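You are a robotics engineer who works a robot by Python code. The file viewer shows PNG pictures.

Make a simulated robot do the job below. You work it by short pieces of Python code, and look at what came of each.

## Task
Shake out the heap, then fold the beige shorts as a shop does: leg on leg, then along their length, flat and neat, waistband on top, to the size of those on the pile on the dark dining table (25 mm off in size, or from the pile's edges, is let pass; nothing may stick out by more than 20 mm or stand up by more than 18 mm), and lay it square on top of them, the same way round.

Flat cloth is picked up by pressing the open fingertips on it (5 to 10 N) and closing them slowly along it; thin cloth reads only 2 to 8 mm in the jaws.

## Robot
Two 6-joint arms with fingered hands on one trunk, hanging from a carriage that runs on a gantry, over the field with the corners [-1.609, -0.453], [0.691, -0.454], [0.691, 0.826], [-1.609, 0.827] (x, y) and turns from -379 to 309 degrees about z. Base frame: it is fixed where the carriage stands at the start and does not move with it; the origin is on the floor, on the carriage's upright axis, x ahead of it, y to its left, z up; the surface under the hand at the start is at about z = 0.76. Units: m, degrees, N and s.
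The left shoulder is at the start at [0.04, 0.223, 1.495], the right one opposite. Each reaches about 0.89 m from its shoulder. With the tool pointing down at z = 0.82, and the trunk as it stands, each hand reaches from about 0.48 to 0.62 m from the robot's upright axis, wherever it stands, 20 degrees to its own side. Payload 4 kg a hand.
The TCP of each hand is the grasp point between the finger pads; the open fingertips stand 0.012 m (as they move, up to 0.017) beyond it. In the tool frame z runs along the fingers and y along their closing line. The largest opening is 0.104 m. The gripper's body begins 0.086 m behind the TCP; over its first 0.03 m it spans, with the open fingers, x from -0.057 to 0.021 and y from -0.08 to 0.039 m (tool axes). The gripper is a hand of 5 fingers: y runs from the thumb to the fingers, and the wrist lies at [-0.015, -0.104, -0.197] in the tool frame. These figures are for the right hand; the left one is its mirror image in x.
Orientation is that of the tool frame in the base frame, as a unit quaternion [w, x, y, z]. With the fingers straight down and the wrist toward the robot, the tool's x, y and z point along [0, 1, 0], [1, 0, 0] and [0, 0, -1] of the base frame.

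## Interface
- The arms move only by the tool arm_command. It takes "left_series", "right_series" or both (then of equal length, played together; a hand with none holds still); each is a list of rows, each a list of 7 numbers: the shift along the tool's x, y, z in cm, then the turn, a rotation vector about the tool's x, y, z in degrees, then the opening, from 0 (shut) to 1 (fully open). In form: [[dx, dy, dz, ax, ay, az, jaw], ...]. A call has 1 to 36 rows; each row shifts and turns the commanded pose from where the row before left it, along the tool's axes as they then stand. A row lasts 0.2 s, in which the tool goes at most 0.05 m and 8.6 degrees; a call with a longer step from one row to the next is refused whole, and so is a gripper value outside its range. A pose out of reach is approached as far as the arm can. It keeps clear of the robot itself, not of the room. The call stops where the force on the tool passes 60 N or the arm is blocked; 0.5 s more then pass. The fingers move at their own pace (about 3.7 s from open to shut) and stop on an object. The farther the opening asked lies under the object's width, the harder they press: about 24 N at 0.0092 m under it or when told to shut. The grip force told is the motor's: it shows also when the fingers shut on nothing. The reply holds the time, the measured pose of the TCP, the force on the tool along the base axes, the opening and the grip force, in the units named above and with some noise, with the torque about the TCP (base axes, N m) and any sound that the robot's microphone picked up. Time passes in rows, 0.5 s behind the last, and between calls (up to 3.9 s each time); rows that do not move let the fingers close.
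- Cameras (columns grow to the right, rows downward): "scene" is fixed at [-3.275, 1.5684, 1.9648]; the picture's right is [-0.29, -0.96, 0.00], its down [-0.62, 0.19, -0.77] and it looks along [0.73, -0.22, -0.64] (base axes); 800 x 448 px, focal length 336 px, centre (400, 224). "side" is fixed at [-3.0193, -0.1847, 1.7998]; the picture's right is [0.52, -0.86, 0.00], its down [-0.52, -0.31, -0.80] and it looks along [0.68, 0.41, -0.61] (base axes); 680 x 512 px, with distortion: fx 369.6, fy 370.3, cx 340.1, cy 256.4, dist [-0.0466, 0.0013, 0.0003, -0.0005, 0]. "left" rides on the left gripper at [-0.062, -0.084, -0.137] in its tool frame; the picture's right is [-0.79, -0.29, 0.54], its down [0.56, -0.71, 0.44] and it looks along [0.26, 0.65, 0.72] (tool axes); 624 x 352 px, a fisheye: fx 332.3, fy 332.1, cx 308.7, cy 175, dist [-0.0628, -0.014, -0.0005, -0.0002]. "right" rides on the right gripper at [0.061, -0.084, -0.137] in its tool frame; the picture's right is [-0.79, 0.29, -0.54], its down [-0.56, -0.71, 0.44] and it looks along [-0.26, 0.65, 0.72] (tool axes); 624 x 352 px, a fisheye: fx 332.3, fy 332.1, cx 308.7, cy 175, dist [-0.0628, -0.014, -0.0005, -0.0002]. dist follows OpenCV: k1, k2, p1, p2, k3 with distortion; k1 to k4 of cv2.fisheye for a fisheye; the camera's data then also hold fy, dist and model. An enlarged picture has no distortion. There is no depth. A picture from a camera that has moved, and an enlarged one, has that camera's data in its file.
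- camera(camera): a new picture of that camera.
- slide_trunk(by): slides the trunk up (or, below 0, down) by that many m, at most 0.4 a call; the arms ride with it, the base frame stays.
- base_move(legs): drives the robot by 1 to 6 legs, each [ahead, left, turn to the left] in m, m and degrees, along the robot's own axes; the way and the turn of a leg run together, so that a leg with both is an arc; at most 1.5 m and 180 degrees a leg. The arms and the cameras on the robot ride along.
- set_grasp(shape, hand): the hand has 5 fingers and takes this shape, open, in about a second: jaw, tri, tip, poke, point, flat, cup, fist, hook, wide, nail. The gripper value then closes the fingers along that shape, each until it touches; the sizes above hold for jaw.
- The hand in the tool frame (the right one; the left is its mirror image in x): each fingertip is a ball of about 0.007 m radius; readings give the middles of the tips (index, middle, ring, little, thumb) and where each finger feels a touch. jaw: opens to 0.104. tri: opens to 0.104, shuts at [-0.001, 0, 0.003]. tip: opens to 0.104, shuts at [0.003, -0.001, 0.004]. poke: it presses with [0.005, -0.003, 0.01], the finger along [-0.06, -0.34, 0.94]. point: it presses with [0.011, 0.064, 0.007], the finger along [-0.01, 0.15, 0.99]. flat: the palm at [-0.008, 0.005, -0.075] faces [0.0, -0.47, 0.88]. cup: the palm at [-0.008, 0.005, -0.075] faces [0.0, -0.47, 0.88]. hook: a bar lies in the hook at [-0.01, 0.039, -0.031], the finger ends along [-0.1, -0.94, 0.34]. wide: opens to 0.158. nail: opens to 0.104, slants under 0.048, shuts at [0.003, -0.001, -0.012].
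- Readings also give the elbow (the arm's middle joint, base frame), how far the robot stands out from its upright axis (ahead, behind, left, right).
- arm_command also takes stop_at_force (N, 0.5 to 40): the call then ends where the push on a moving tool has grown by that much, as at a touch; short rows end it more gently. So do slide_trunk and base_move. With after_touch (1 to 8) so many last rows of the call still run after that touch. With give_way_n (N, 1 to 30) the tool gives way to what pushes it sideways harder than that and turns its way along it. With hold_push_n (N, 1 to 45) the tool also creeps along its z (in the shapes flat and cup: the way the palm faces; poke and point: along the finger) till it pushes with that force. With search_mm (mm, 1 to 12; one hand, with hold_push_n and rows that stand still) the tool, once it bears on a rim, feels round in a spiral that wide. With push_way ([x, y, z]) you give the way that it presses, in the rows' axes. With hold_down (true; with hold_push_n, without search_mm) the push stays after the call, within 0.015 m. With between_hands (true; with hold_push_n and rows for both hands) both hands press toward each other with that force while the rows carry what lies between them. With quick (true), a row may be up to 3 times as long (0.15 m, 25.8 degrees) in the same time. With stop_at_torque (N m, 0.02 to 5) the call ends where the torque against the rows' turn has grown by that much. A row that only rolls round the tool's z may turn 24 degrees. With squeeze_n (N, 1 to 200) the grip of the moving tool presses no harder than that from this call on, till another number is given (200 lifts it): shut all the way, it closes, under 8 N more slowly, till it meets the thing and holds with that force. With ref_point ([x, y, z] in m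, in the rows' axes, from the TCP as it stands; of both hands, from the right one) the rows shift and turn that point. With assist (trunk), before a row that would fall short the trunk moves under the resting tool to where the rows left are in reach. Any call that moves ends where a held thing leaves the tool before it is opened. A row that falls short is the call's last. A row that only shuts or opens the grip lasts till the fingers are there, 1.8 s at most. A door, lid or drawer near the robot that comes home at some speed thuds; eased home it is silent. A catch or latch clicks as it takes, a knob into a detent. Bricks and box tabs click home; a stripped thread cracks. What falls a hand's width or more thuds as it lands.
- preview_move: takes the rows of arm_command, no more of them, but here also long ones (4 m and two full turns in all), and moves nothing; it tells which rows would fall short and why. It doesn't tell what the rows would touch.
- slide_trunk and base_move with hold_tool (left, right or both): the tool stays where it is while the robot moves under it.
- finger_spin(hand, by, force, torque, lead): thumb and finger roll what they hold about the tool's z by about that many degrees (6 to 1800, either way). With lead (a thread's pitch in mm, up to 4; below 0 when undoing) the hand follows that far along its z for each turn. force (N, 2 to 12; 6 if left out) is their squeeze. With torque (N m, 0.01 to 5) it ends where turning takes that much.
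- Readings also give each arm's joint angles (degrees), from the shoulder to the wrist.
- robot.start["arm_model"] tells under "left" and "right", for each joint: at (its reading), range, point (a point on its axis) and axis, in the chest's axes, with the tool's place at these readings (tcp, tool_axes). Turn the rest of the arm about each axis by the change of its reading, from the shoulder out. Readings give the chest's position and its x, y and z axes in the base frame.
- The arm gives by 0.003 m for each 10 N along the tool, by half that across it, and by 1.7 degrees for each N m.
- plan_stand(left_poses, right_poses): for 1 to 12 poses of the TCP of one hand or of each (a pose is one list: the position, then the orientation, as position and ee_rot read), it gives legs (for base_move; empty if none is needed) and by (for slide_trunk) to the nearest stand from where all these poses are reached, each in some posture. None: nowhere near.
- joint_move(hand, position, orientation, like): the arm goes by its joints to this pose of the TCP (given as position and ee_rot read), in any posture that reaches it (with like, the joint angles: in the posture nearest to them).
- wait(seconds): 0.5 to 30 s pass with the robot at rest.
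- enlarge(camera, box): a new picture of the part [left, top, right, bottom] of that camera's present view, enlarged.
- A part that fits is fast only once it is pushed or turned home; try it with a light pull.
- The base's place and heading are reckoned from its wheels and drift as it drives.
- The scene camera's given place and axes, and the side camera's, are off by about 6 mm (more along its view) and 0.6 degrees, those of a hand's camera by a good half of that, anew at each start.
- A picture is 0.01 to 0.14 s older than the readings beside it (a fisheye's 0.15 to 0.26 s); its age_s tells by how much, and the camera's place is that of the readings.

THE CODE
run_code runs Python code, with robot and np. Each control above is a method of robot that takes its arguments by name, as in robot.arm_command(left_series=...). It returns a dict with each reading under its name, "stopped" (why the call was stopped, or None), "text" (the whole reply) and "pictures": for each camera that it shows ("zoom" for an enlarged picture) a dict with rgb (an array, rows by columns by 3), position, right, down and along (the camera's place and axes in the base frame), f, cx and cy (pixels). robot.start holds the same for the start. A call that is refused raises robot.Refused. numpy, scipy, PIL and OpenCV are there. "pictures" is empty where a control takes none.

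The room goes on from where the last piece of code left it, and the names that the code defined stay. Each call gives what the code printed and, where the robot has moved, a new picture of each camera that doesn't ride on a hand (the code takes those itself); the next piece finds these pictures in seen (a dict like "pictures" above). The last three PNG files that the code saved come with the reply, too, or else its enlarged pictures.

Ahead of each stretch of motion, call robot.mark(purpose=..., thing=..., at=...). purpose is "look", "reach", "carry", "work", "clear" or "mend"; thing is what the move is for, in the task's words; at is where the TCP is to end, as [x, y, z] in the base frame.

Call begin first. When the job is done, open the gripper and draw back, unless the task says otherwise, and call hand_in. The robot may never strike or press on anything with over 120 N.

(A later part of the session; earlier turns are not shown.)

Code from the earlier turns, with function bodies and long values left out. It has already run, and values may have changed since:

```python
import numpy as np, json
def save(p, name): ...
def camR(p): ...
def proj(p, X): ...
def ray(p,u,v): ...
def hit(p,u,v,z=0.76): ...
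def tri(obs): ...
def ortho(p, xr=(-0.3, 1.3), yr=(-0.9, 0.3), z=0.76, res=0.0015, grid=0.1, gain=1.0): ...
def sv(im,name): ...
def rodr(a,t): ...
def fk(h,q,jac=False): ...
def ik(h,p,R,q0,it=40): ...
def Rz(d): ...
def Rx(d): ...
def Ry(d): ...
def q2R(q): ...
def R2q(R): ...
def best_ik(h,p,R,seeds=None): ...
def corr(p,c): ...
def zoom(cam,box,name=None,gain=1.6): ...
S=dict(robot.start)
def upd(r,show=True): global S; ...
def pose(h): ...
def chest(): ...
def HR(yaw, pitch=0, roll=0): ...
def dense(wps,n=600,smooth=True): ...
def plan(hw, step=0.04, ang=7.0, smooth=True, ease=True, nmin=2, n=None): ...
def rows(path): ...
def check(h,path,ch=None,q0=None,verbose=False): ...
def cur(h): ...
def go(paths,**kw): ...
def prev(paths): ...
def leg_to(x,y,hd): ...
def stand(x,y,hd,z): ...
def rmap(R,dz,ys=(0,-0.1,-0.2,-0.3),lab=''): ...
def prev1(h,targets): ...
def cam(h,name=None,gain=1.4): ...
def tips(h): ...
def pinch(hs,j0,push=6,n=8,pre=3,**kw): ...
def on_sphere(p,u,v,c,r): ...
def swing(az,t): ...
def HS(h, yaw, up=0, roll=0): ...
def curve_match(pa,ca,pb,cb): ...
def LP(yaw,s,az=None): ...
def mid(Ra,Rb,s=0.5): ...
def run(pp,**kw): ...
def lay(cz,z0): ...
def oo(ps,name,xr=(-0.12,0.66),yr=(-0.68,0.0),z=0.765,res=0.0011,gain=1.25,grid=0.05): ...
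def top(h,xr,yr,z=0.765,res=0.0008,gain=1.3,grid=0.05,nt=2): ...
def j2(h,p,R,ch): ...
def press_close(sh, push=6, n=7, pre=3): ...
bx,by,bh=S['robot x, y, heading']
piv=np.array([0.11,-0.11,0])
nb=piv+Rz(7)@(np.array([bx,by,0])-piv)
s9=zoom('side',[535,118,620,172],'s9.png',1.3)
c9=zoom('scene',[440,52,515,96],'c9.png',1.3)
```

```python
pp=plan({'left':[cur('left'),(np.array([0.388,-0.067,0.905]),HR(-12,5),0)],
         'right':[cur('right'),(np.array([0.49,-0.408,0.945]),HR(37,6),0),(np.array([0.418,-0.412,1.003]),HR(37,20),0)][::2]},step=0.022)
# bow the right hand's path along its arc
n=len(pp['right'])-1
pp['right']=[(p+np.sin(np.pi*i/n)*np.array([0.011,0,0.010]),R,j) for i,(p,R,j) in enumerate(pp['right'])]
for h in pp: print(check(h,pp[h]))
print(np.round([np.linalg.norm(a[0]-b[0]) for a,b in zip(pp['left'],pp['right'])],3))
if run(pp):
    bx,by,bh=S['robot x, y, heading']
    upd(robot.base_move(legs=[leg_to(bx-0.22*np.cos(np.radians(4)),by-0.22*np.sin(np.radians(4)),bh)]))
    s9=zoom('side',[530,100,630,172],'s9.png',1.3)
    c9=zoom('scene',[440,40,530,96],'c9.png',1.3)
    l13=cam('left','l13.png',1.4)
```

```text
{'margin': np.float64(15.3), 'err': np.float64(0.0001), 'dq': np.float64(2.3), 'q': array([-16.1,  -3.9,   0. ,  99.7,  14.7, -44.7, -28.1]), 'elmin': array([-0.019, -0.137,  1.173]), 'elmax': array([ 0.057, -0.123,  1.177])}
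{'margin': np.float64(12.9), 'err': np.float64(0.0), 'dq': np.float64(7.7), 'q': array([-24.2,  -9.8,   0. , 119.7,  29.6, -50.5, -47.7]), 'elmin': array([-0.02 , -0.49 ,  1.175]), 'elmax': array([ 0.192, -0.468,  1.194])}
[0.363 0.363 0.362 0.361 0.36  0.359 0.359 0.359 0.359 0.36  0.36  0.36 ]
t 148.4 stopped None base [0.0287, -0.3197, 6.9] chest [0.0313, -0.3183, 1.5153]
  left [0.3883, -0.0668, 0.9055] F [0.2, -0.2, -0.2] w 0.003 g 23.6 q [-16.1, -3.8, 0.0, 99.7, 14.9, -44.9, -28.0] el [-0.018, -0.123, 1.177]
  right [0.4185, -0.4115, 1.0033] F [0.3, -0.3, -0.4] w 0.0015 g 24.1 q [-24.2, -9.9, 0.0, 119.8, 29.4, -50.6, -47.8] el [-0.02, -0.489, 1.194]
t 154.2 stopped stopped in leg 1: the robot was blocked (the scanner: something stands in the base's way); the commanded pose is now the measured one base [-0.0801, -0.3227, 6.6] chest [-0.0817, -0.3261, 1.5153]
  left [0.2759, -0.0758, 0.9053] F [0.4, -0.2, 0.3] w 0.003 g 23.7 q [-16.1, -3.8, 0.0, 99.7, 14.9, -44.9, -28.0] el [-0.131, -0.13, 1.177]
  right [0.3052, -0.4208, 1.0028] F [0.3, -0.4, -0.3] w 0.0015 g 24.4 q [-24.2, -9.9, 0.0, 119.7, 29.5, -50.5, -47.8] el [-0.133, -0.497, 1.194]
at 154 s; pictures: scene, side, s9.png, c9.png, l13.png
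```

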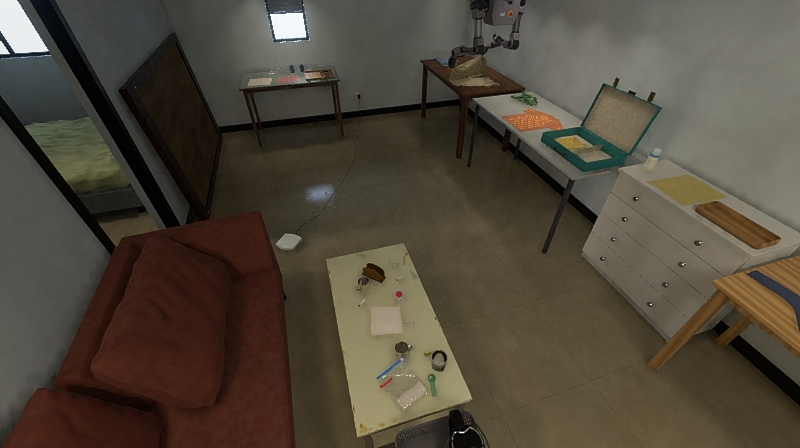

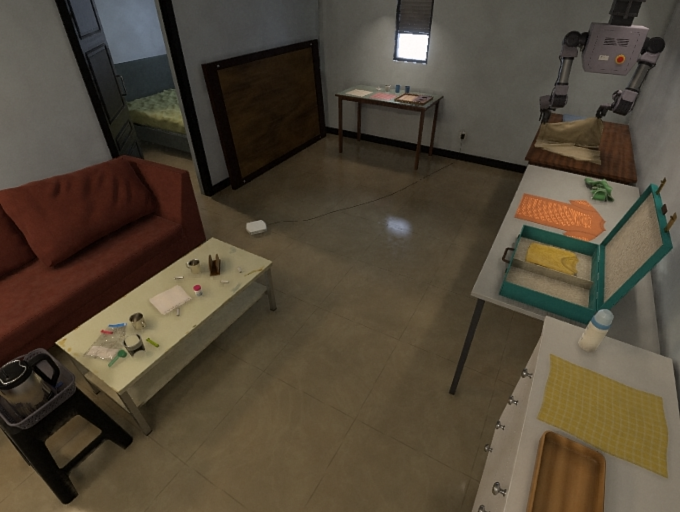

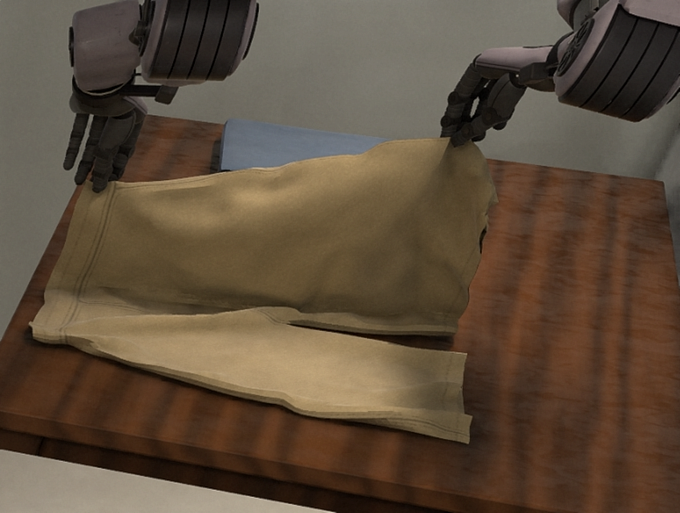

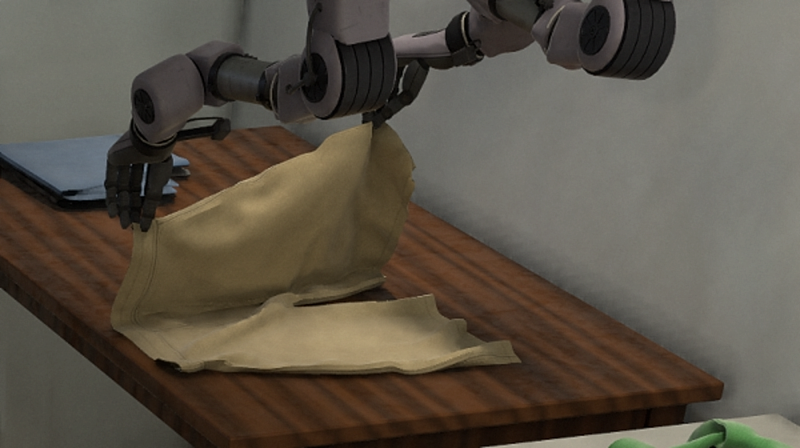

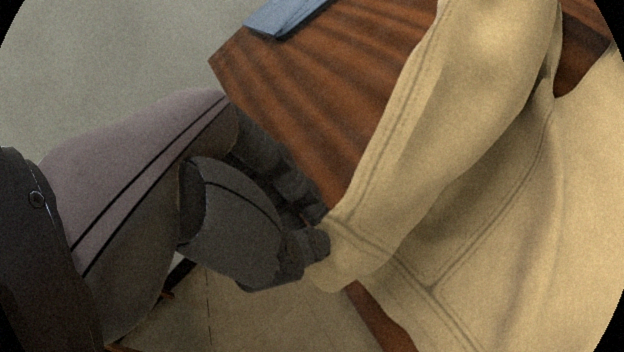

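```python
print(S['text'])
w1=zoom('side',[500,0,680,210],'w1.png',1.6)
w2=zoom('scene',[430,0,640,130],'w2.png',1.6)
```

```text
time: 154.2
left_position: [0.2759, -0.0758, 0.9053]
left_ee_rot: [0.034, 0.777, 0.628, 0.026]
left_contact_force: [0.4, -0.2, 0.3]
left_moment: [0.02, 0.11, -0.02]
left_gripper_width: 0.003
left_grasp_force: 23.7
left_shape: jaw
left_fingertips: [[-0.0058, 0.0106, 0.0043], [0.0098, 0.0111, 0.0051], [0.0263, 0.0043, 0.0002], [0.045, 0.0049, -0.0106], [0.0, -0.0032, 0.001]]
left_joint angles: [-16.1, -3.8, 0.0, 99.7, 14.9, -44.9, -28.0]
left_elbow: [-0.131, -0.13, 1.177]
right_position: [0.3052, -0.4208, 1.0028]
right_ee_rot: [0.078, 0.44, 0.881, 0.155]
right_contact_force: [0.3, -0.4, -0.3]
right_moment: [0.0, 0.06, 0.07]
right_gripper_width: 0.0015
right_grasp_force: 24.4
right_shape: jaw
right_fingertips: [[0.0052, 0.0091, 0.0043], [-0.0099, 0.0092, 0.0042], [-0.0266, 0.0029, 0.001], [-0.0437, 0.0041, -0.0118], [0.0001, -0.0008, 0.0011]]
right_joint angles: [-24.2, -9.9, 0.0, 119.7, 29.5, -50.5, -47.8]
right_elbow: [-0.133, -0.497, 1.194]
trunk travel left (down, up): [-0.688, 0.112]
robot x, y, heading: [-0.0801, -0.3227, 6.6]
stands out: [0.44, 0.13, 0.31, 0.29]
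chest position: [-0.0817, -0.3261, 1.5153]
chest axes: [[0.9932, 0.1165, 0.0], [-0.1165, 0.9932, 0.0], [0.0, 0.0, 1.0]]
stops so far: 1
stopped in leg 1: the robot was blocked (the scanner: something stands in the base's way); the commanded pose is now the measured one
at 154 s; pictures: w1.png, w2.png
```

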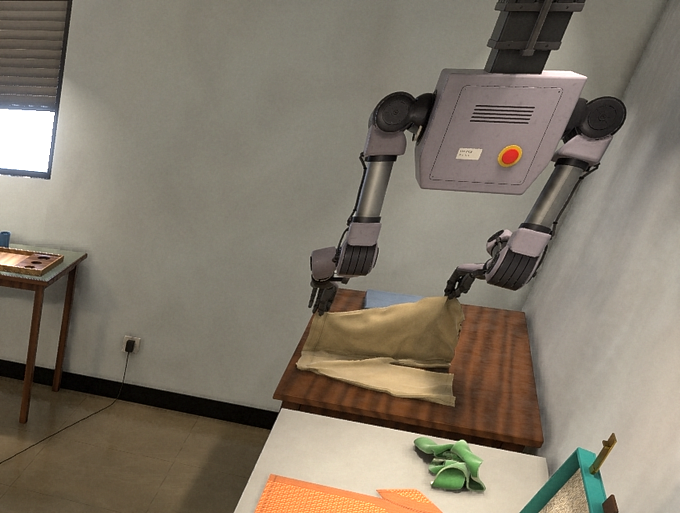

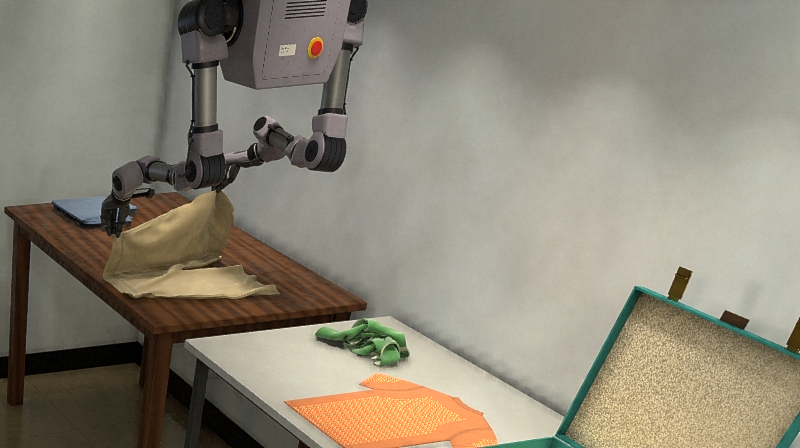

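```python
ch=chest()
for yaw in (37,50,65):
    for pt in (0,15,30):
        print(yaw,pt,[j2('right',p,HR(yaw,pt),ch) for p in ([0.19,-0.43,1.0],[0.09,-0.432,0.93],[0.018,-0.432,0.80])])
for yaw in (-12,-25):
    for pt in (5,20): print(yaw,pt,j2('left',[0.104,-0.082,0.80],HR(yaw,pt),ch))
s9=zoom('side',[535,128,612,172],'s9.png',1.3); c9=zoom('scene',[440,58,515,98],'c9.png',1.3)
```

```text
37 0 [None, None, [-45, -13, 94, 38, -24, -73]]
37 15 [[-42, -16, 130, 29, -51, -56], [-53, -11, 121, 49, -35, -75], [-45, -1, 88, 99, -24, -121]]
37 30 [[-46, -3, 126, 61, -33, -72], [-53, 5, 112, 103, -26, -113], [-38, 5, 66, 142, -46, -158]]
50 0 [[-32, -20, 130, 14, -76, -58], [-47, -19, 123, 22, -57, -69], [-44, -11, 95, 40, -34, -83]]
50 15 [[-38, -6, 130, 38, -59, -59], [-50, -5, 121, 52, -44, -78], [-43, 0, 90, 85, -33, -114]]
50 30 [[-42, 7, 125, 68, -41, -73], [-50, 9, 113, 94, -36, -106], [-37, 8, 70, 124, -48, -147]]
65 0 [[-28, -15, 129, 21, -85, -66], [-43, -14, 123, 26, -67, -77], [-41, -9, 96, 40, -44, -92]]
65 15 [[-33, 2, 128, 47, -68, -65], [-46, 1, 120, 55, -55, -83], [-40, 2, 90, 75, -44, -112]]
65 30 [[-36, 15, 122, 76, -52, -77], [-45, 13, 112, 89, -49, -102], [-34, 9, 73, 107, -55, -137]]
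-12 5 [-33, 0, 91, 37, -21, -49]
-12 20 [-33, 12, 83, 119, -18, -119]
-25 5 [-31, 5, 91, 49, -30, -65]
-25 20 [-31, 14, 82, 106, -28, -111]
at 154 s; pictures: s9.png, c9.png
```

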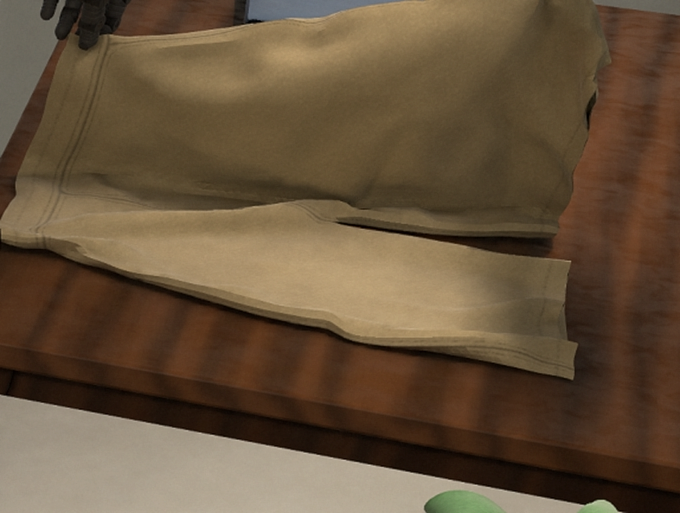

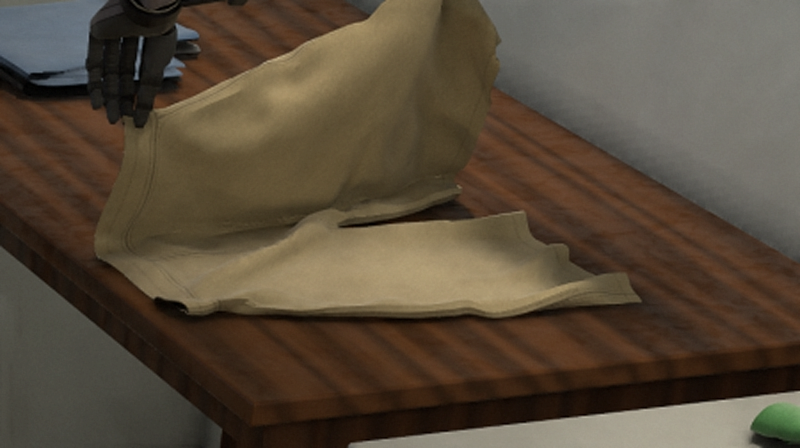

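```python
A=np.array
pp=plan({'left':[cur('left'),(A([0.20,-0.079,0.905]),HR(-14,10),0),(A([0.14,-0.081,0.865]),HR(-15,15),0),(A([0.113,-0.082,0.818]),HR(-15,20),0)],
         'right':[cur('right'),(A([0.19,-0.428,0.99]),HR(38,29),0),(A([0.09,-0.432,0.92]),HR(36,28),0),(A([0.033,-0.432,0.83]),HR(30,26),0)]},step=0.02)
for h in pp: print(len(pp[h]),check(h,pp[h]))
if run(pp):
    s9=zoom('side',[535,122,612,168],'s9.png',1.3); c9=zoom('scene',[440,58,515,98],'c9.png',1.3)
    l13=cam('left','l13.png',1.4)
```

```text
21 {'margin': np.float64(19.1), 'err': np.float64(0.0002), 'dq': np.float64(10.8), 'q': array([ -34.6,   11. ,    0. ,   89.7,  100.9,  -18.1, -102.1]), 'elmin': array([-0.252, -0.131,  1.177]), 'elmax': array([-0.131, -0.054,  1.223])}
21 {'margin': np.float64(13.2), 'err': np.float64(0.0001), 'dq': np.float64(8.8), 'q': array([ -45.5,    3.6,    0. ,   82.1,  140.6,  -31.9, -152.5]), 'elmin': array([-0.268, -0.594,  1.194]), 'elmax': array([-0.133, -0.498,  1.282])}
t 158.9 stopped None base [-0.0801, -0.3227, 6.6] chest [-0.0816, -0.3262, 1.5153]
  left [0.1131, -0.0815, 0.8181] F [0.4, -0.2, 0.5] w 0.0029 g 23.8 q [-34.7, 10.9, 0.0, 89.9, 99.7, -17.9, -100.9] el [-0.242, -0.055, 1.22]
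  right [0.033, -0.4322, 0.8303] F [0.5, -0.5, 0.1] w 0.0015 g 23.8 q [-45.5, 3.7, 0.0, 82.0, 141.0, -32.1, -152.7] el [-0.236, -0.591, 1.253]
at 159 s; pictures: scene, side, s9.png, c9.png, l13.png
```

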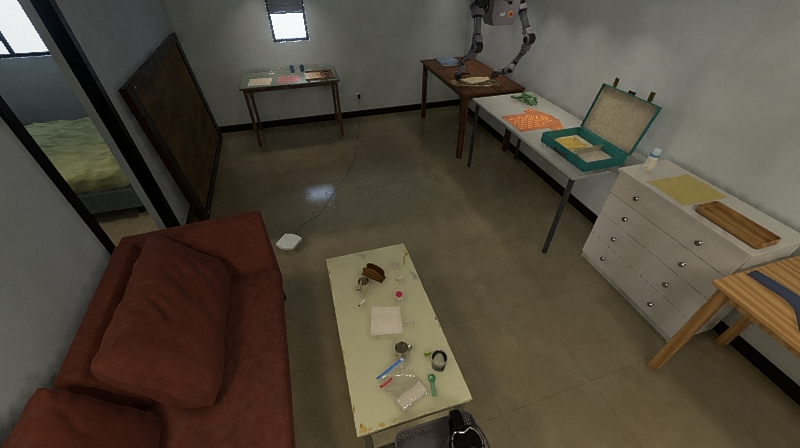

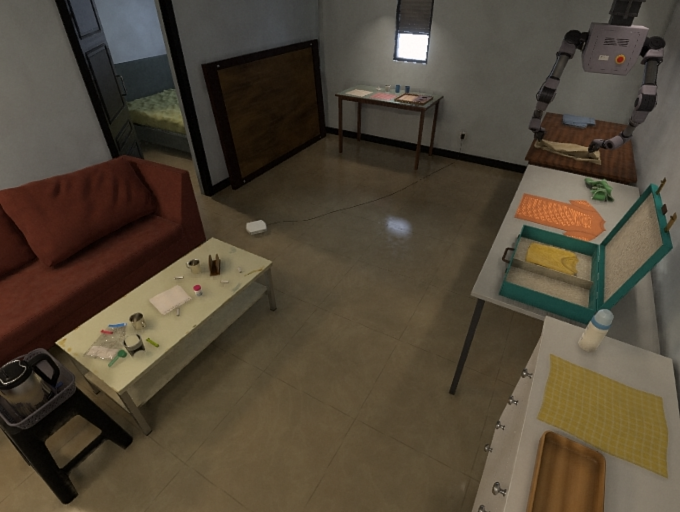

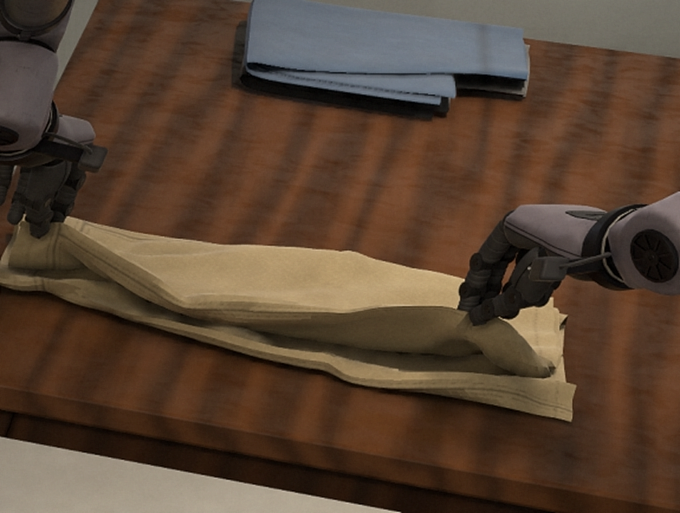

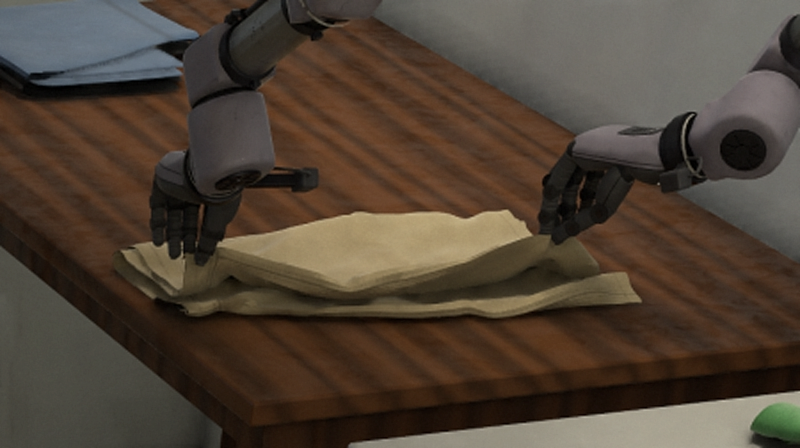

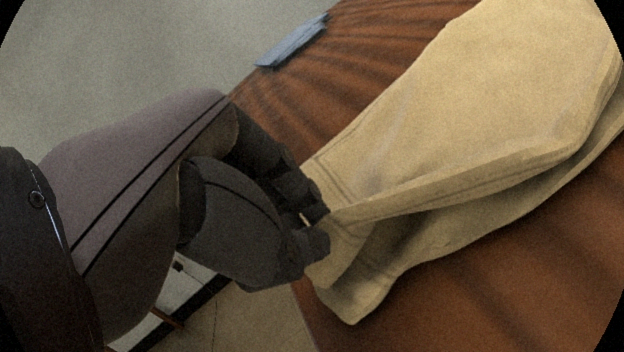

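```python
r13=cam('right','r13.png',1.6)
s10=zoom('side',[578,145,610,170],'s10.png',1.7); c10=zoom('scene',[478,70,508,90],'c10.png',1.7)
```

```text
at 159 s; pictures: r13.png, s10.png, c10.png
```

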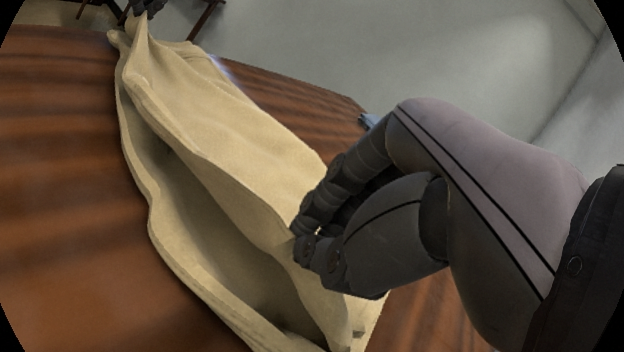

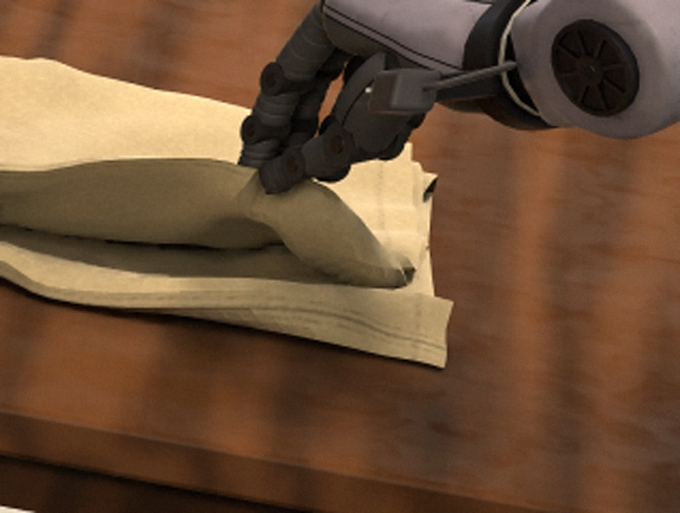

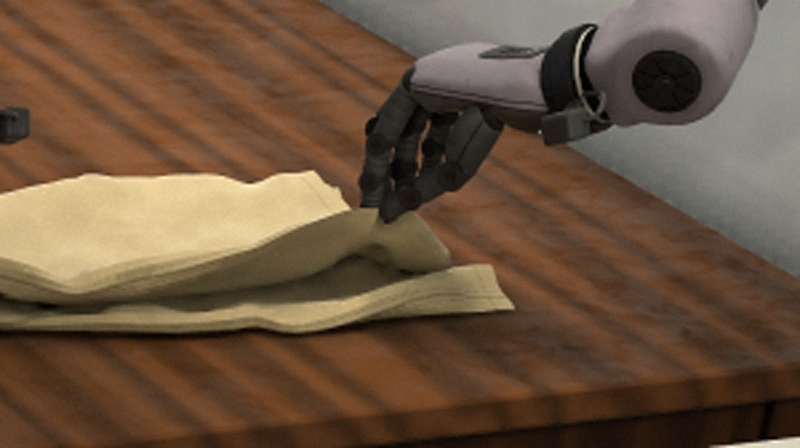

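```python
RLf=HR(-15,22); RRf=HR(29,26); PL=A([0.099,-0.082,0.799]); PR=A([0.009,-0.434,0.799])
pp=plan({'left':[cur('left'),(PL,RLf,0)],'right':[cur('right'),(PR,RRf,0)]},step=0.012,ease=False)
pp['left']+=[(PL,RLf,0.2),(PL,RLf,0.2)]; pp['right']+=[(PR,RRf,0.2),(PR,RRf,0.2)]
p2=plan({'left':[(PL,RLf,0.2),(PL+[-0.022,0.004,0.025],RLf,0.25),(A([0.09,-0.04,0.90]),HR(-25,0),0.3)],
         'right':[(PR,RRf,0.2),(PR+[-0.022,-0.008,0.022],RRf,0.25),(A([0.03,-0.54,0.90]),HR(25,0),0.3)]},step=0.025)
for h in pp: pp[h]+=p2[h][1:]; print(len(pp[h]),check(h,pp[h]))
if run(pp):
    sv(top('left',(-0.05,0.38),(-0.58,-0.02),gain=1.3,res=0.0007,z=0.775),'tl.png')
    sv(top('right',(-0.05,0.38),(-0.58,-0.02),gain=1.4,res=0.0007,z=0.775),'tr.png')
    s9=zoom('side',[535,128,612,172],'s9.png',1.3)
```

```text
16 {'margin': np.float64(22.4), 'err': np.float64(0.0002), 'dq': np.float64(32.0), 'q': array([-41.4,  12.2,   0. , 114.3,  33.6, -41.1, -40.3]), 'elmin': array([-0.285, -0.065,  1.217]), 'elmax': array([-0.23 , -0.031,  1.249])}
16 {'margin': np.float64(5.9), 'err': np.float64(0.0001), 'dq': np.float64(42.8), 'q': array([-58.7,  -1.5,   0. , 116.8,  26.7, -25.1, -40.8]), 'elmin': array([-0.299, -0.6  ,  1.237]), 'elmax': array([-0.216, -0.557,  1.318])}
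t 163.5 stopped None base [-0.0801, -0.3227, 6.6] chest [-0.0817, -0.3261, 1.5153]
  left [0.0899, -0.0402, 0.9001] F [0.4, 0.0, 0.4] w 0.0313 g 0.0 q [-41.5, 11.9, 0.0, 114.4, 33.5, -40.8, -40.8] el [-0.275, -0.053, 1.243]
  right [0.0302, -0.5397, 0.9005] F [0.0, -0.4, 0.1] w 0.0312 g 0.0 q [-58.8, -1.5, 0.0, 116.9, 26.7, -25.1, -41.1] el [-0.294, -0.566, 1.311]
at 163 s; pictures: scene, side, tl.png, tr.png, s9.png
```

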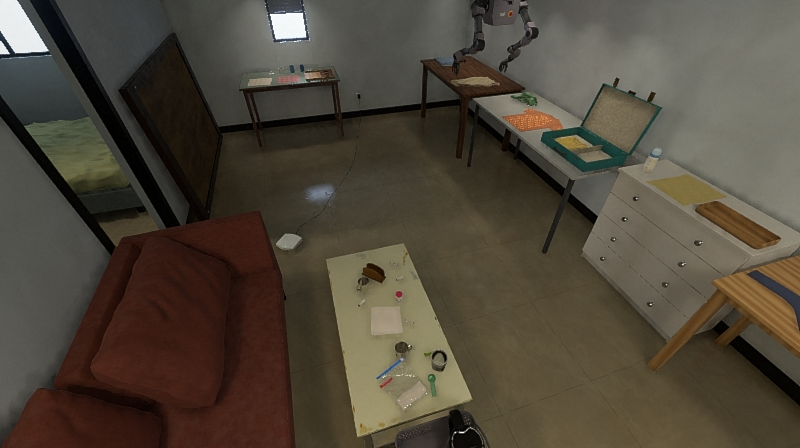

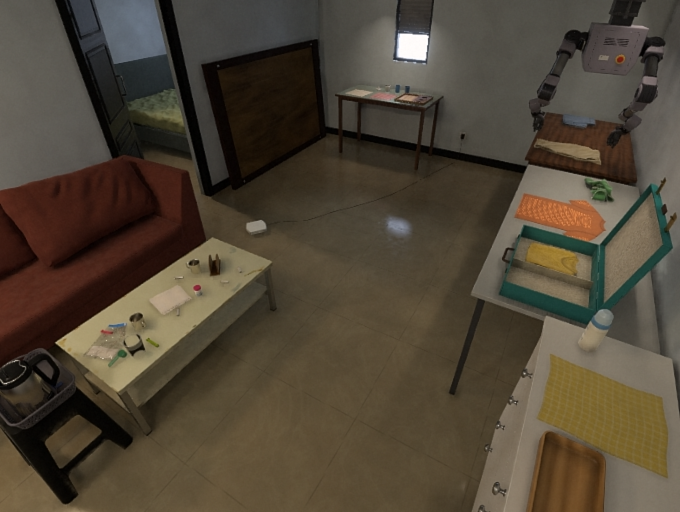

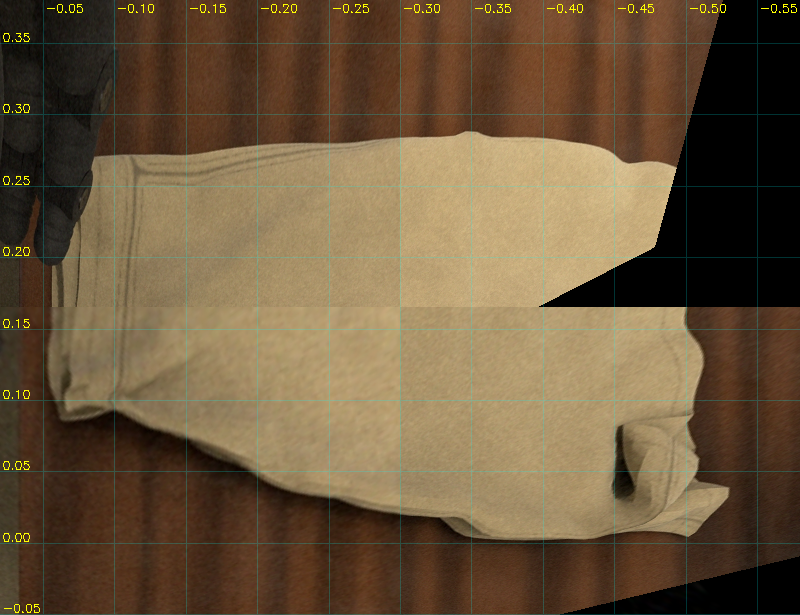

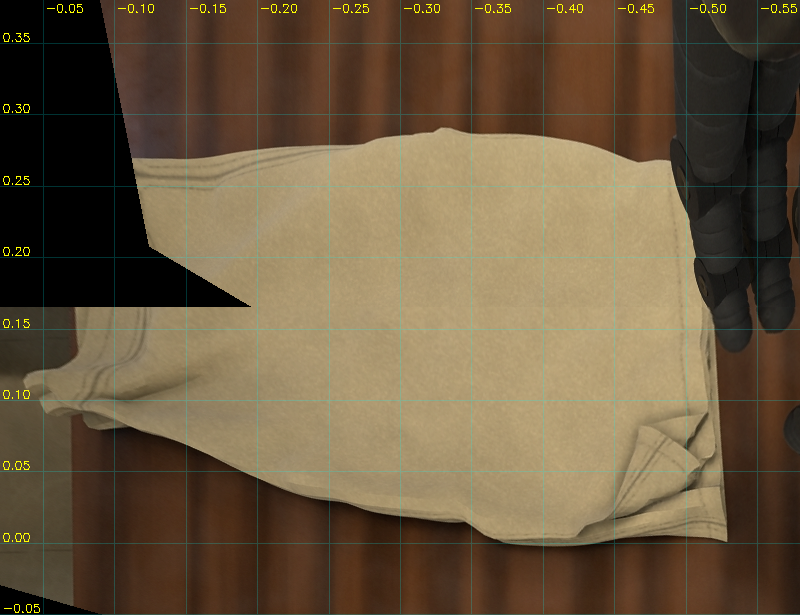

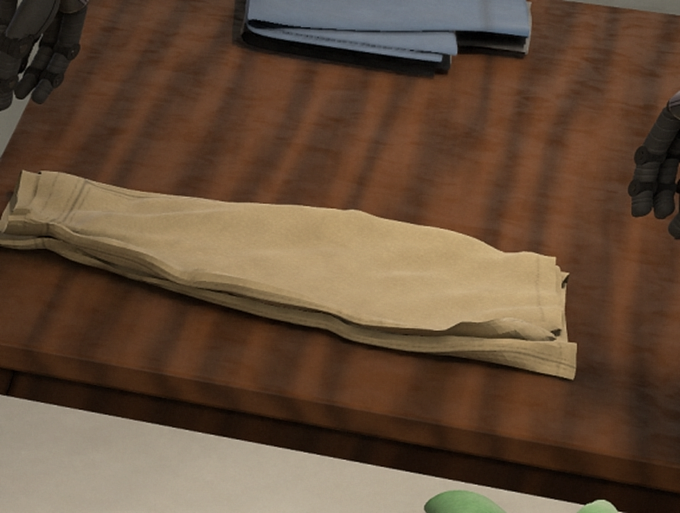

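```python
def zat(h,X,half,name=None,gain=1.5):
    b=cam(h); u=proj(b,X); H,Wd=b['rgb'].shape[:2]
    return zoom(h,[max(0,u[0]-half),max(0,u[1]-half),min(Wd,u[0]+half),min(H,u[1]+half)],name,gain)
e1=zat('right',[0.05,-0.475,0.785],75,'e1.png',1.5)
e2=zat('left',[0.05,-0.475,0.785],42,'e2.png',1.3)
e3=zat('side',[0.05,-0.475,0.785],12,'e3.png',1.6)
```

```text
at 163 s; pictures: e1.png, e2.png, e3.png
```

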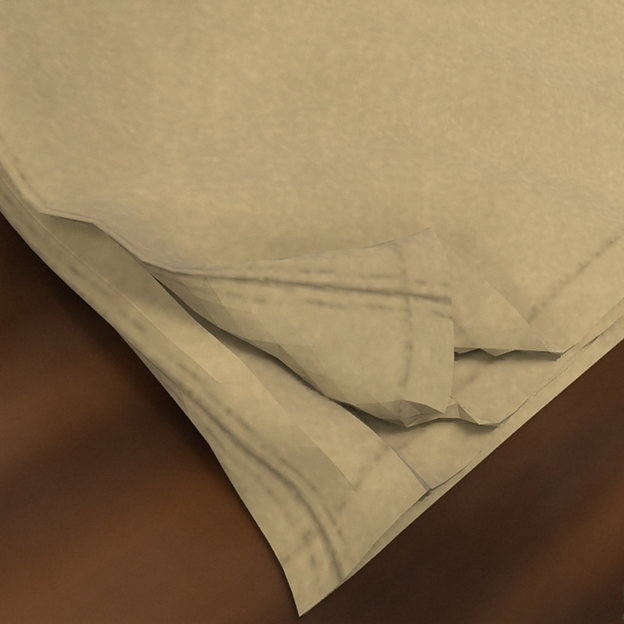

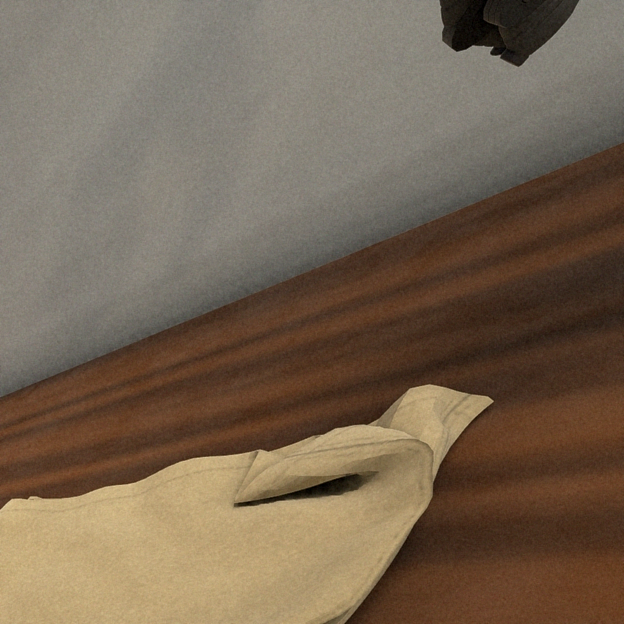

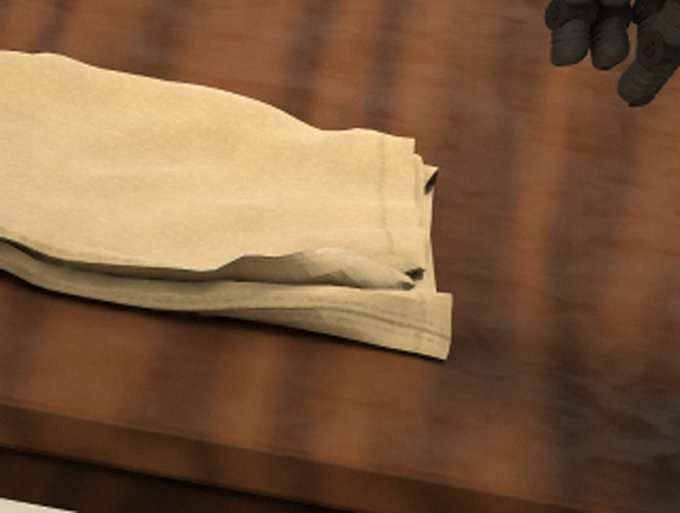

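```python
print('tip',tri([(e1,430,228),(e2,234,505)]))
print('hem seam',tri([(e1,450,300),(e2,252,462)]))
print('inner hem fold',tri([(e1,563,354),(e2,196,458)]))
print('lower corner',tri([(e1,301,616),(e2,494,400),(e3,448,359)]))
print('lower ridge',tri([(e1,430,490),(e2,418,385),(e3,451,293)]))
RS=HR(45,-20); ft=np.array([-0.0097,0.033,0.0043])
def tcp_for(tip,R,ft=ft): return np.array(tip)-R@ft
W=[(tcp_for([0.092,-0.433,0.83],RS),RS,0.5),(tcp_for([0.088,-0.437,0.7795],RS),RS,0.5),(tcp_for([0.05,-0.471,0.7795],RS),RS,0.5),(tcp_for([0.005,-0.51,0.781],RS),RS,0.5),(tcp_for([-0.015,-0.527,0.783],RS),RS,0.5),(tcp_for([-0.015,-0.53,0.86],RS),RS,0.5)]
for w in W: print(w[0],j2('right',w[0],w[1],chest()))
```

```text
tip (array([ 0.0858, -0.4659,  0.7673]), [0.0006027952805155041, 0.0006027952805154528])
hem seam (array([ 0.0819, -0.4871,  0.7751]), [0.006616920738271993, 0.006616920738271985])
inner hem fold (array([ 0.1147, -0.5163,  0.7646]), [0.012925958306836348, 0.012925958306836308])
lower corner (array([ 0.0056, -0.5276,  0.7618]), [0.0021079105562944694, 0.0015819976568672406, 0.0020498172247661087])
lower ridge (array([ 0.0366, -0.5214,  0.782 ]), [0.0025832306641437367, 0.002128426627519152, 0.0022080644933183363])
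[ 0.0643 -0.447   0.8453] [-38, -22, 102, -4, -52, -51]
[ 0.0603 -0.451   0.7948] [-34, -17, 90, -2, -43, -48]
[ 0.0223 -0.485   0.7948] [-39, -13, 93, 3, -41, -50]
[-0.0227 -0.524   0.7963] [-45, -8, 95, 10, -38, -52]
[-0.0427 -0.541   0.7983] [-48, -6, 96, 13, -36, -53]
[-0.0427 -0.544   0.8753] [-57, -7, 114, 11, -45, -52]
at 163 s; pictures: none, as the robot has not moved
```

```python
ft=np.array([-0.0098,0.049,0.0043])
for yaw,pt,rl in [(50,-9,0),(50,-9,8),(58,-9,8)]:
    RS=HR(yaw,pt,rl)
    W=[(tcp_for(t,RS,ft),RS,0.8) for t in ([0.094,-0.434,0.82],[0.089,-0.439,0.7775],[0.05,-0.474,0.7785],[0.005,-0.512,0.780],[-0.015,-0.529,0.783],[-0.02,-0.535,0.85])]
    print(yaw,pt,rl,[j2('right',w[0],w[1],chest()) for w in W])
    print(np.round(W[1][0]+np.array([[0.0098,0.048,0.0035],[-0.0098,0.049,0.0043],[-0.0305,0.049,0],[-0.053,0.046,-0.016],[0,-0.049,0.002]])@RS.T,3))
```

```text
50 -9 0 [[-42, -12, 103, 19, -45, -64], [-38, -9, 93, 23, -39, -66], [-43, -4, 95, 30, -36, -69], [-49, 1, 95, 39, -31, -73], [-51, 4, 96, 44, -29, -76], [-61, 5, 111, 38, -33, -67]]
[[ 0.073 -0.427  0.778]
 [ 0.089 -0.439  0.778]
 [ 0.105 -0.452  0.782]
 [ 0.122 -0.467  0.798]
 [ 0.02  -0.507  0.795]]
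50 -9 8 [[-39, -8, 103, 25, -53, -60], [-35, -5, 93, 29, -47, -63], [-40, 0, 95, 36, -44, -66], [-46, 5, 95, 45, -40, -70], [-49, 8, 95, 49, -38, -72], [-58, 11, 111, 44, -40, -63]]
[[ 0.074 -0.427  0.781]
 [ 0.089 -0.439  0.778]
 [ 0.106 -0.452  0.779]
 [ 0.124 -0.468  0.792]
 [ 0.021 -0.508  0.796]]
58 -9 8 [[-37, -6, 103, 26, -58, -66], [-33, -4, 93, 30, -52, -69], [-39, 1, 94, 37, -49, -72], [-44, 6, 95, 45, -45, -75], [-47, 9, 95, 49, -43, -77], [-57, 12, 111, 45, -45, -68]]
[[ 0.072 -0.43   0.781]
 [ 0.089 -0.439  0.778]
 [ 0.107 -0.45   0.779]
 [ 0.128 -0.463  0.792]
 [ 0.032 -0.517  0.796]]
at 163 s; pictures: none, as the robot has not moved
```

```python
RS=HR(50,-9,6)
T=[tcp_for(t,RS,ft) for t in ([0.094,-0.434,0.82],[0.090,-0.438,0.779],[0.05,-0.474,0.7785],[0.005,-0.512,0.781],[-0.012,-0.526,0.783])]
robot.mark(purpose='mend',thing='turned-in hem corner of the beige shorts',at=T[-1].tolist())
p1=plan({'right':[cur('right'),(T[0],RS,0.8),(T[1],RS,0.8)]},step=0.018,ang=5)
p2=plan({'right':[(t,RS,0.8) for t in T[1:]]},step=0.012)
pp={'right':p1['right']+p2['right'][1:]}; print(len(pp['right']),check('right',pp['right']))
if run(pp):
    e1=zat('right',[0.04,-0.48,0.78],130,'e1.png',1.6)
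    e2=zat('left',[0.05,-0.475,0.785],42,'e2.png',1.3)
    e3=zat('side',[0.05,-0.475,0.785],14,'e3.png',1.6)
```

```text
26 {'margin': np.float64(7.2), 'err': np.float64(0.0002), 'dq': np.float64(4.4), 'q': array([-49. ,   6.5,   0. ,  95.7,  46.8, -35.9, -72.4]), 'elmin': array([-0.294, -0.609,  1.221]), 'elmax': array([-0.195, -0.512,  1.311])}
NOT RUN: right hand would fall short: row 6 (row 6: the arm would meet the robot's body; short by 0.007 m and 2.0 degrees; another posture of the arm reaches the last pose; with assist the robot looks for a place from which the rows are in reach)
right fingertips at the last pose, as now bent (base frame): [[-0.043, -0.535, 0.789], [-0.029, -0.547, 0.787], [-0.015, -0.558, 0.788], [0.003, -0.569, 0.799], [-0.065, -0.575, 0.797]]
at 163 s; pictures: scene, side
```

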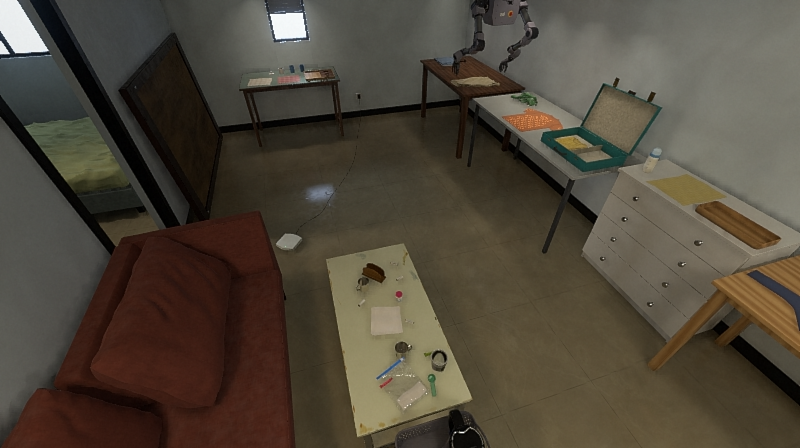

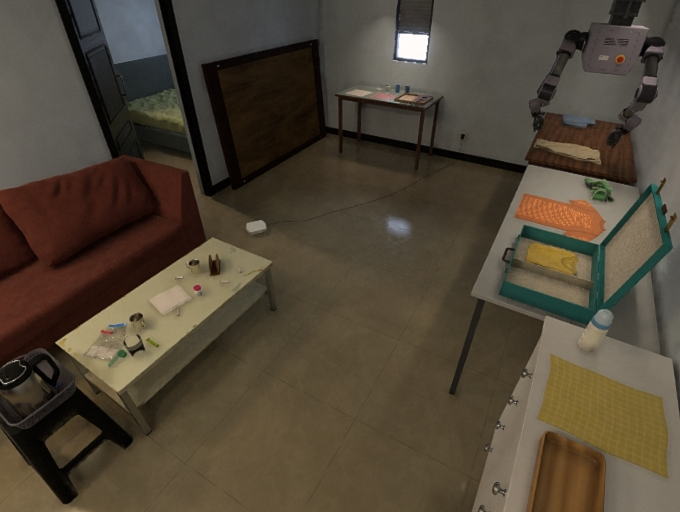

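```python
RS=HR(55,-9,9)
T=[tcp_for(t,RS,ft) for t in ([0.093,-0.435,0.812],[0.090,-0.438,0.779],[0.05,-0.474,0.7785],[0.005,-0.512,0.781],[-0.012,-0.526,0.783])]
p1=plan({'right':[cur('right'),(A([0.05,-0.505,0.855]),HR(50,-5,8),0.62),(T[0],RS,0.8),(T[1],RS,0.8)]},step=0.018,ang=4.5)
p2=plan({'right':[(t,RS,0.8) for t in T[1:]]},step=0.012)
pp={'right':p1['right']+p2['right'][1:]}; print(len(pp['right']),check('right',pp['right']))
if run(pp):
    e1=zat('right',[0.04,-0.48,0.78],130,'e1.png',1.6)
    e2=zat('left',[0.05,-0.475,0.785],42,'e2.png',1.3)
    e3=zat('side',[0.05,-0.475,0.785],14,'e3.png',1.6)
```

```text
28 {'margin': np.float64(7.2), 'err': np.float64(0.0002), 'dq': np.float64(4.2), 'q': array([-47. ,   8.7,   0. ,  95.3,  48.8, -42. , -74.5]), 'elmin': array([-0.294, -0.621,  1.213]), 'elmax': array([-0.182, -0.531,  1.311])}
t 169.1 stopped None base [-0.0801, -0.3227, 6.6] chest [-0.0817, -0.3261, 1.5153]
  left [0.0897, -0.0403, 0.9] F [0.2, 0.1, 0.5] w 0.0313 g 0.0 q [-41.5, 11.9, 0.0, 114.3, 33.5, -40.7, -40.8] el [-0.275, -0.053, 1.243]
  right [-0.0462, -0.5604, 0.7963] F [0.0, -0.5, 0.1] w 0.0823 g 0.1 q [-46.9, 8.6, 0.0, 95.3, 48.6, -42.3, -74.1] el [-0.236, -0.621, 1.2609]
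at 169 s; pictures: scene, side, e1.png, e2.png, e3.png
```

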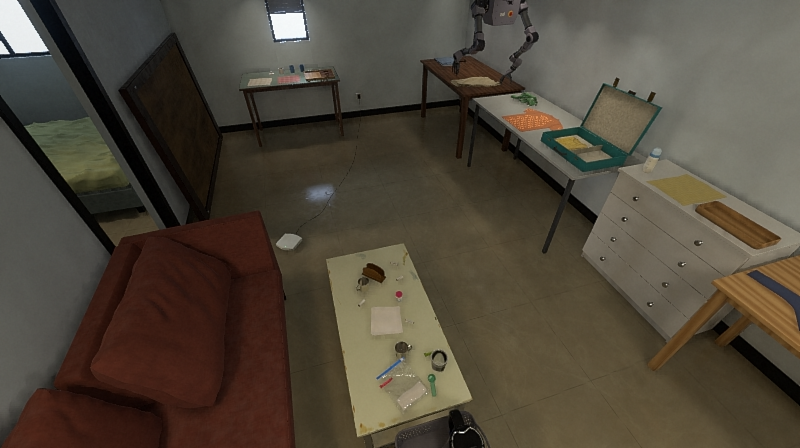

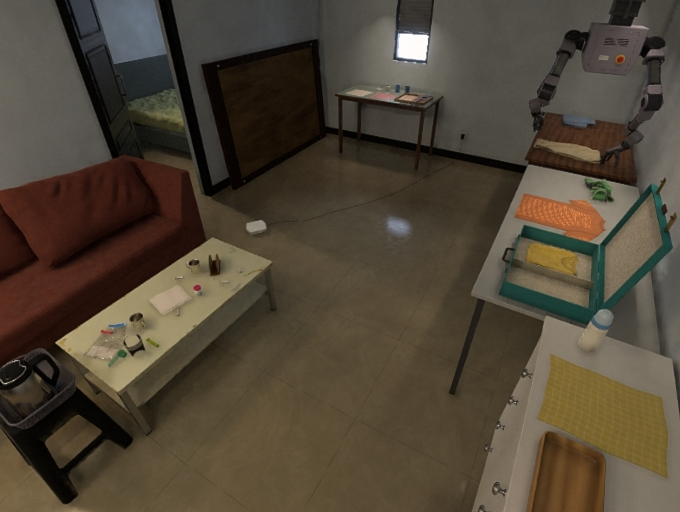

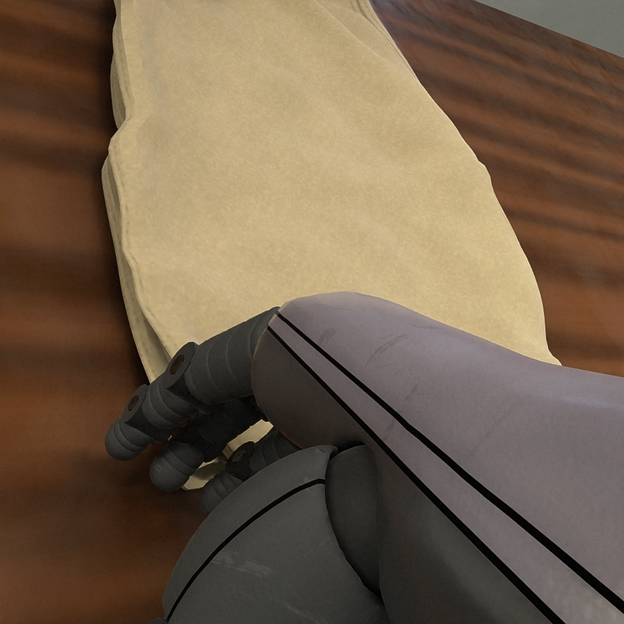

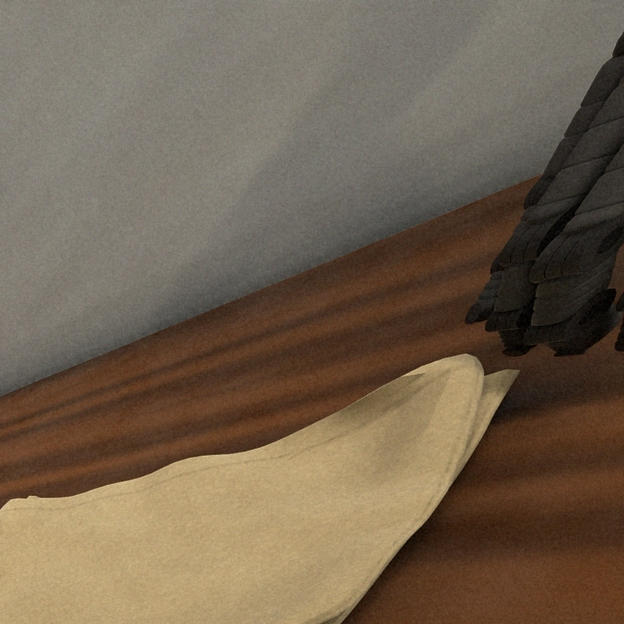

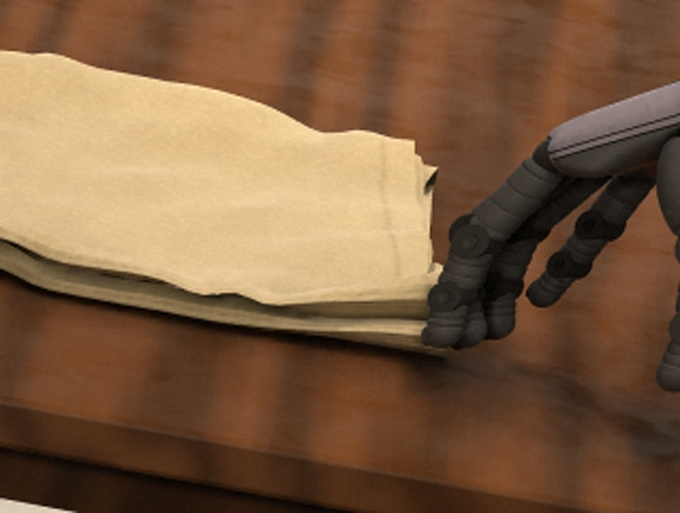

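```python
def PR_(h,yaw,pitch,rho):
    return HR(yaw,pitch)@Ry(rho if h=='right' else -rho)
print(PR_('right',0,0,30)[:,2],PR_('left',0,0,30)[:,2])
samples=[(-0.11,0.785,0),(-0.045,0.785,0),(-0.017,0.765,55),(0.06,0.82,55),(0.15,0.95,45),(0.0,1.02,15),(-0.15,0.95,-10),(-0.245,0.815,-25)]
for cz in (1.36,1.42):
  for by in (0.30,0.37,0.44):
    for rho in (30,42):
        out=[]
        for y,z,pt in samples:
            R=PR_('right',0,pt,rho); b=best_ik('right',np.array([by-y,-0.07,z-cz]),R)
            out.append('%3d/%2d'%(b[0][1],b[2]) if b else '  .   ')
        print(cz,by,rho,' '.join(out))
```

```text
[ 0.     0.5   -0.866] [ 0.    -0.5   -0.866]
1.36 0.3 30 -16/ 6 -18/ 4   1/12   1/13   .      .      .    -11/11
1.36 0.3 42  -9/13 -10/12   4/18   5/18 -11/ 3   .    -15/ 7  -7/15
1.36 0.37 30 -14/ 8 -16/ 6   1/14   1/17  -6/ 5   .    -18/ 4  -9/13
1.36 0.37 42  -7/15  -9/13   3/20   5/22 -10/12   .    -11/11  -5/17
1.36 0.44 30 -11/11 -13/ 9   1/15   1/21 -13/ 9   .    -14/ 8   .   
1.36 0.44 42  -6/16  -7/15   3/20   4/25   0/14 -20/ 2  -9/13   .   
1.42 0.3 30 -13/ 9 -14/ 8   1/ 8   1/10 -16/ 5   .    -20/ 2  -9/13
1.42 0.3 42  -6/16  -7/15   .      4/16  -9/10 -22/ 0 -12/10  -5/17
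1.42 0.37 30 -11/11 -13/ 9   .      1/12   0/12   .    -16/ 6   .   
1.42 0.37 42  -5/17  -6/16   .      4/18   6/17 -19/ 3 -10/12   .   
1.42 0.44 30  -9/13 -11/11   .      1/14  -5/17   .    -12/10   .   
1.42 0.44 42  -4/18  -5/17   .      3/20   3/26 -16/ 6  -8/14   .
at 169 s; pictures: none, as the robot has not moved
```

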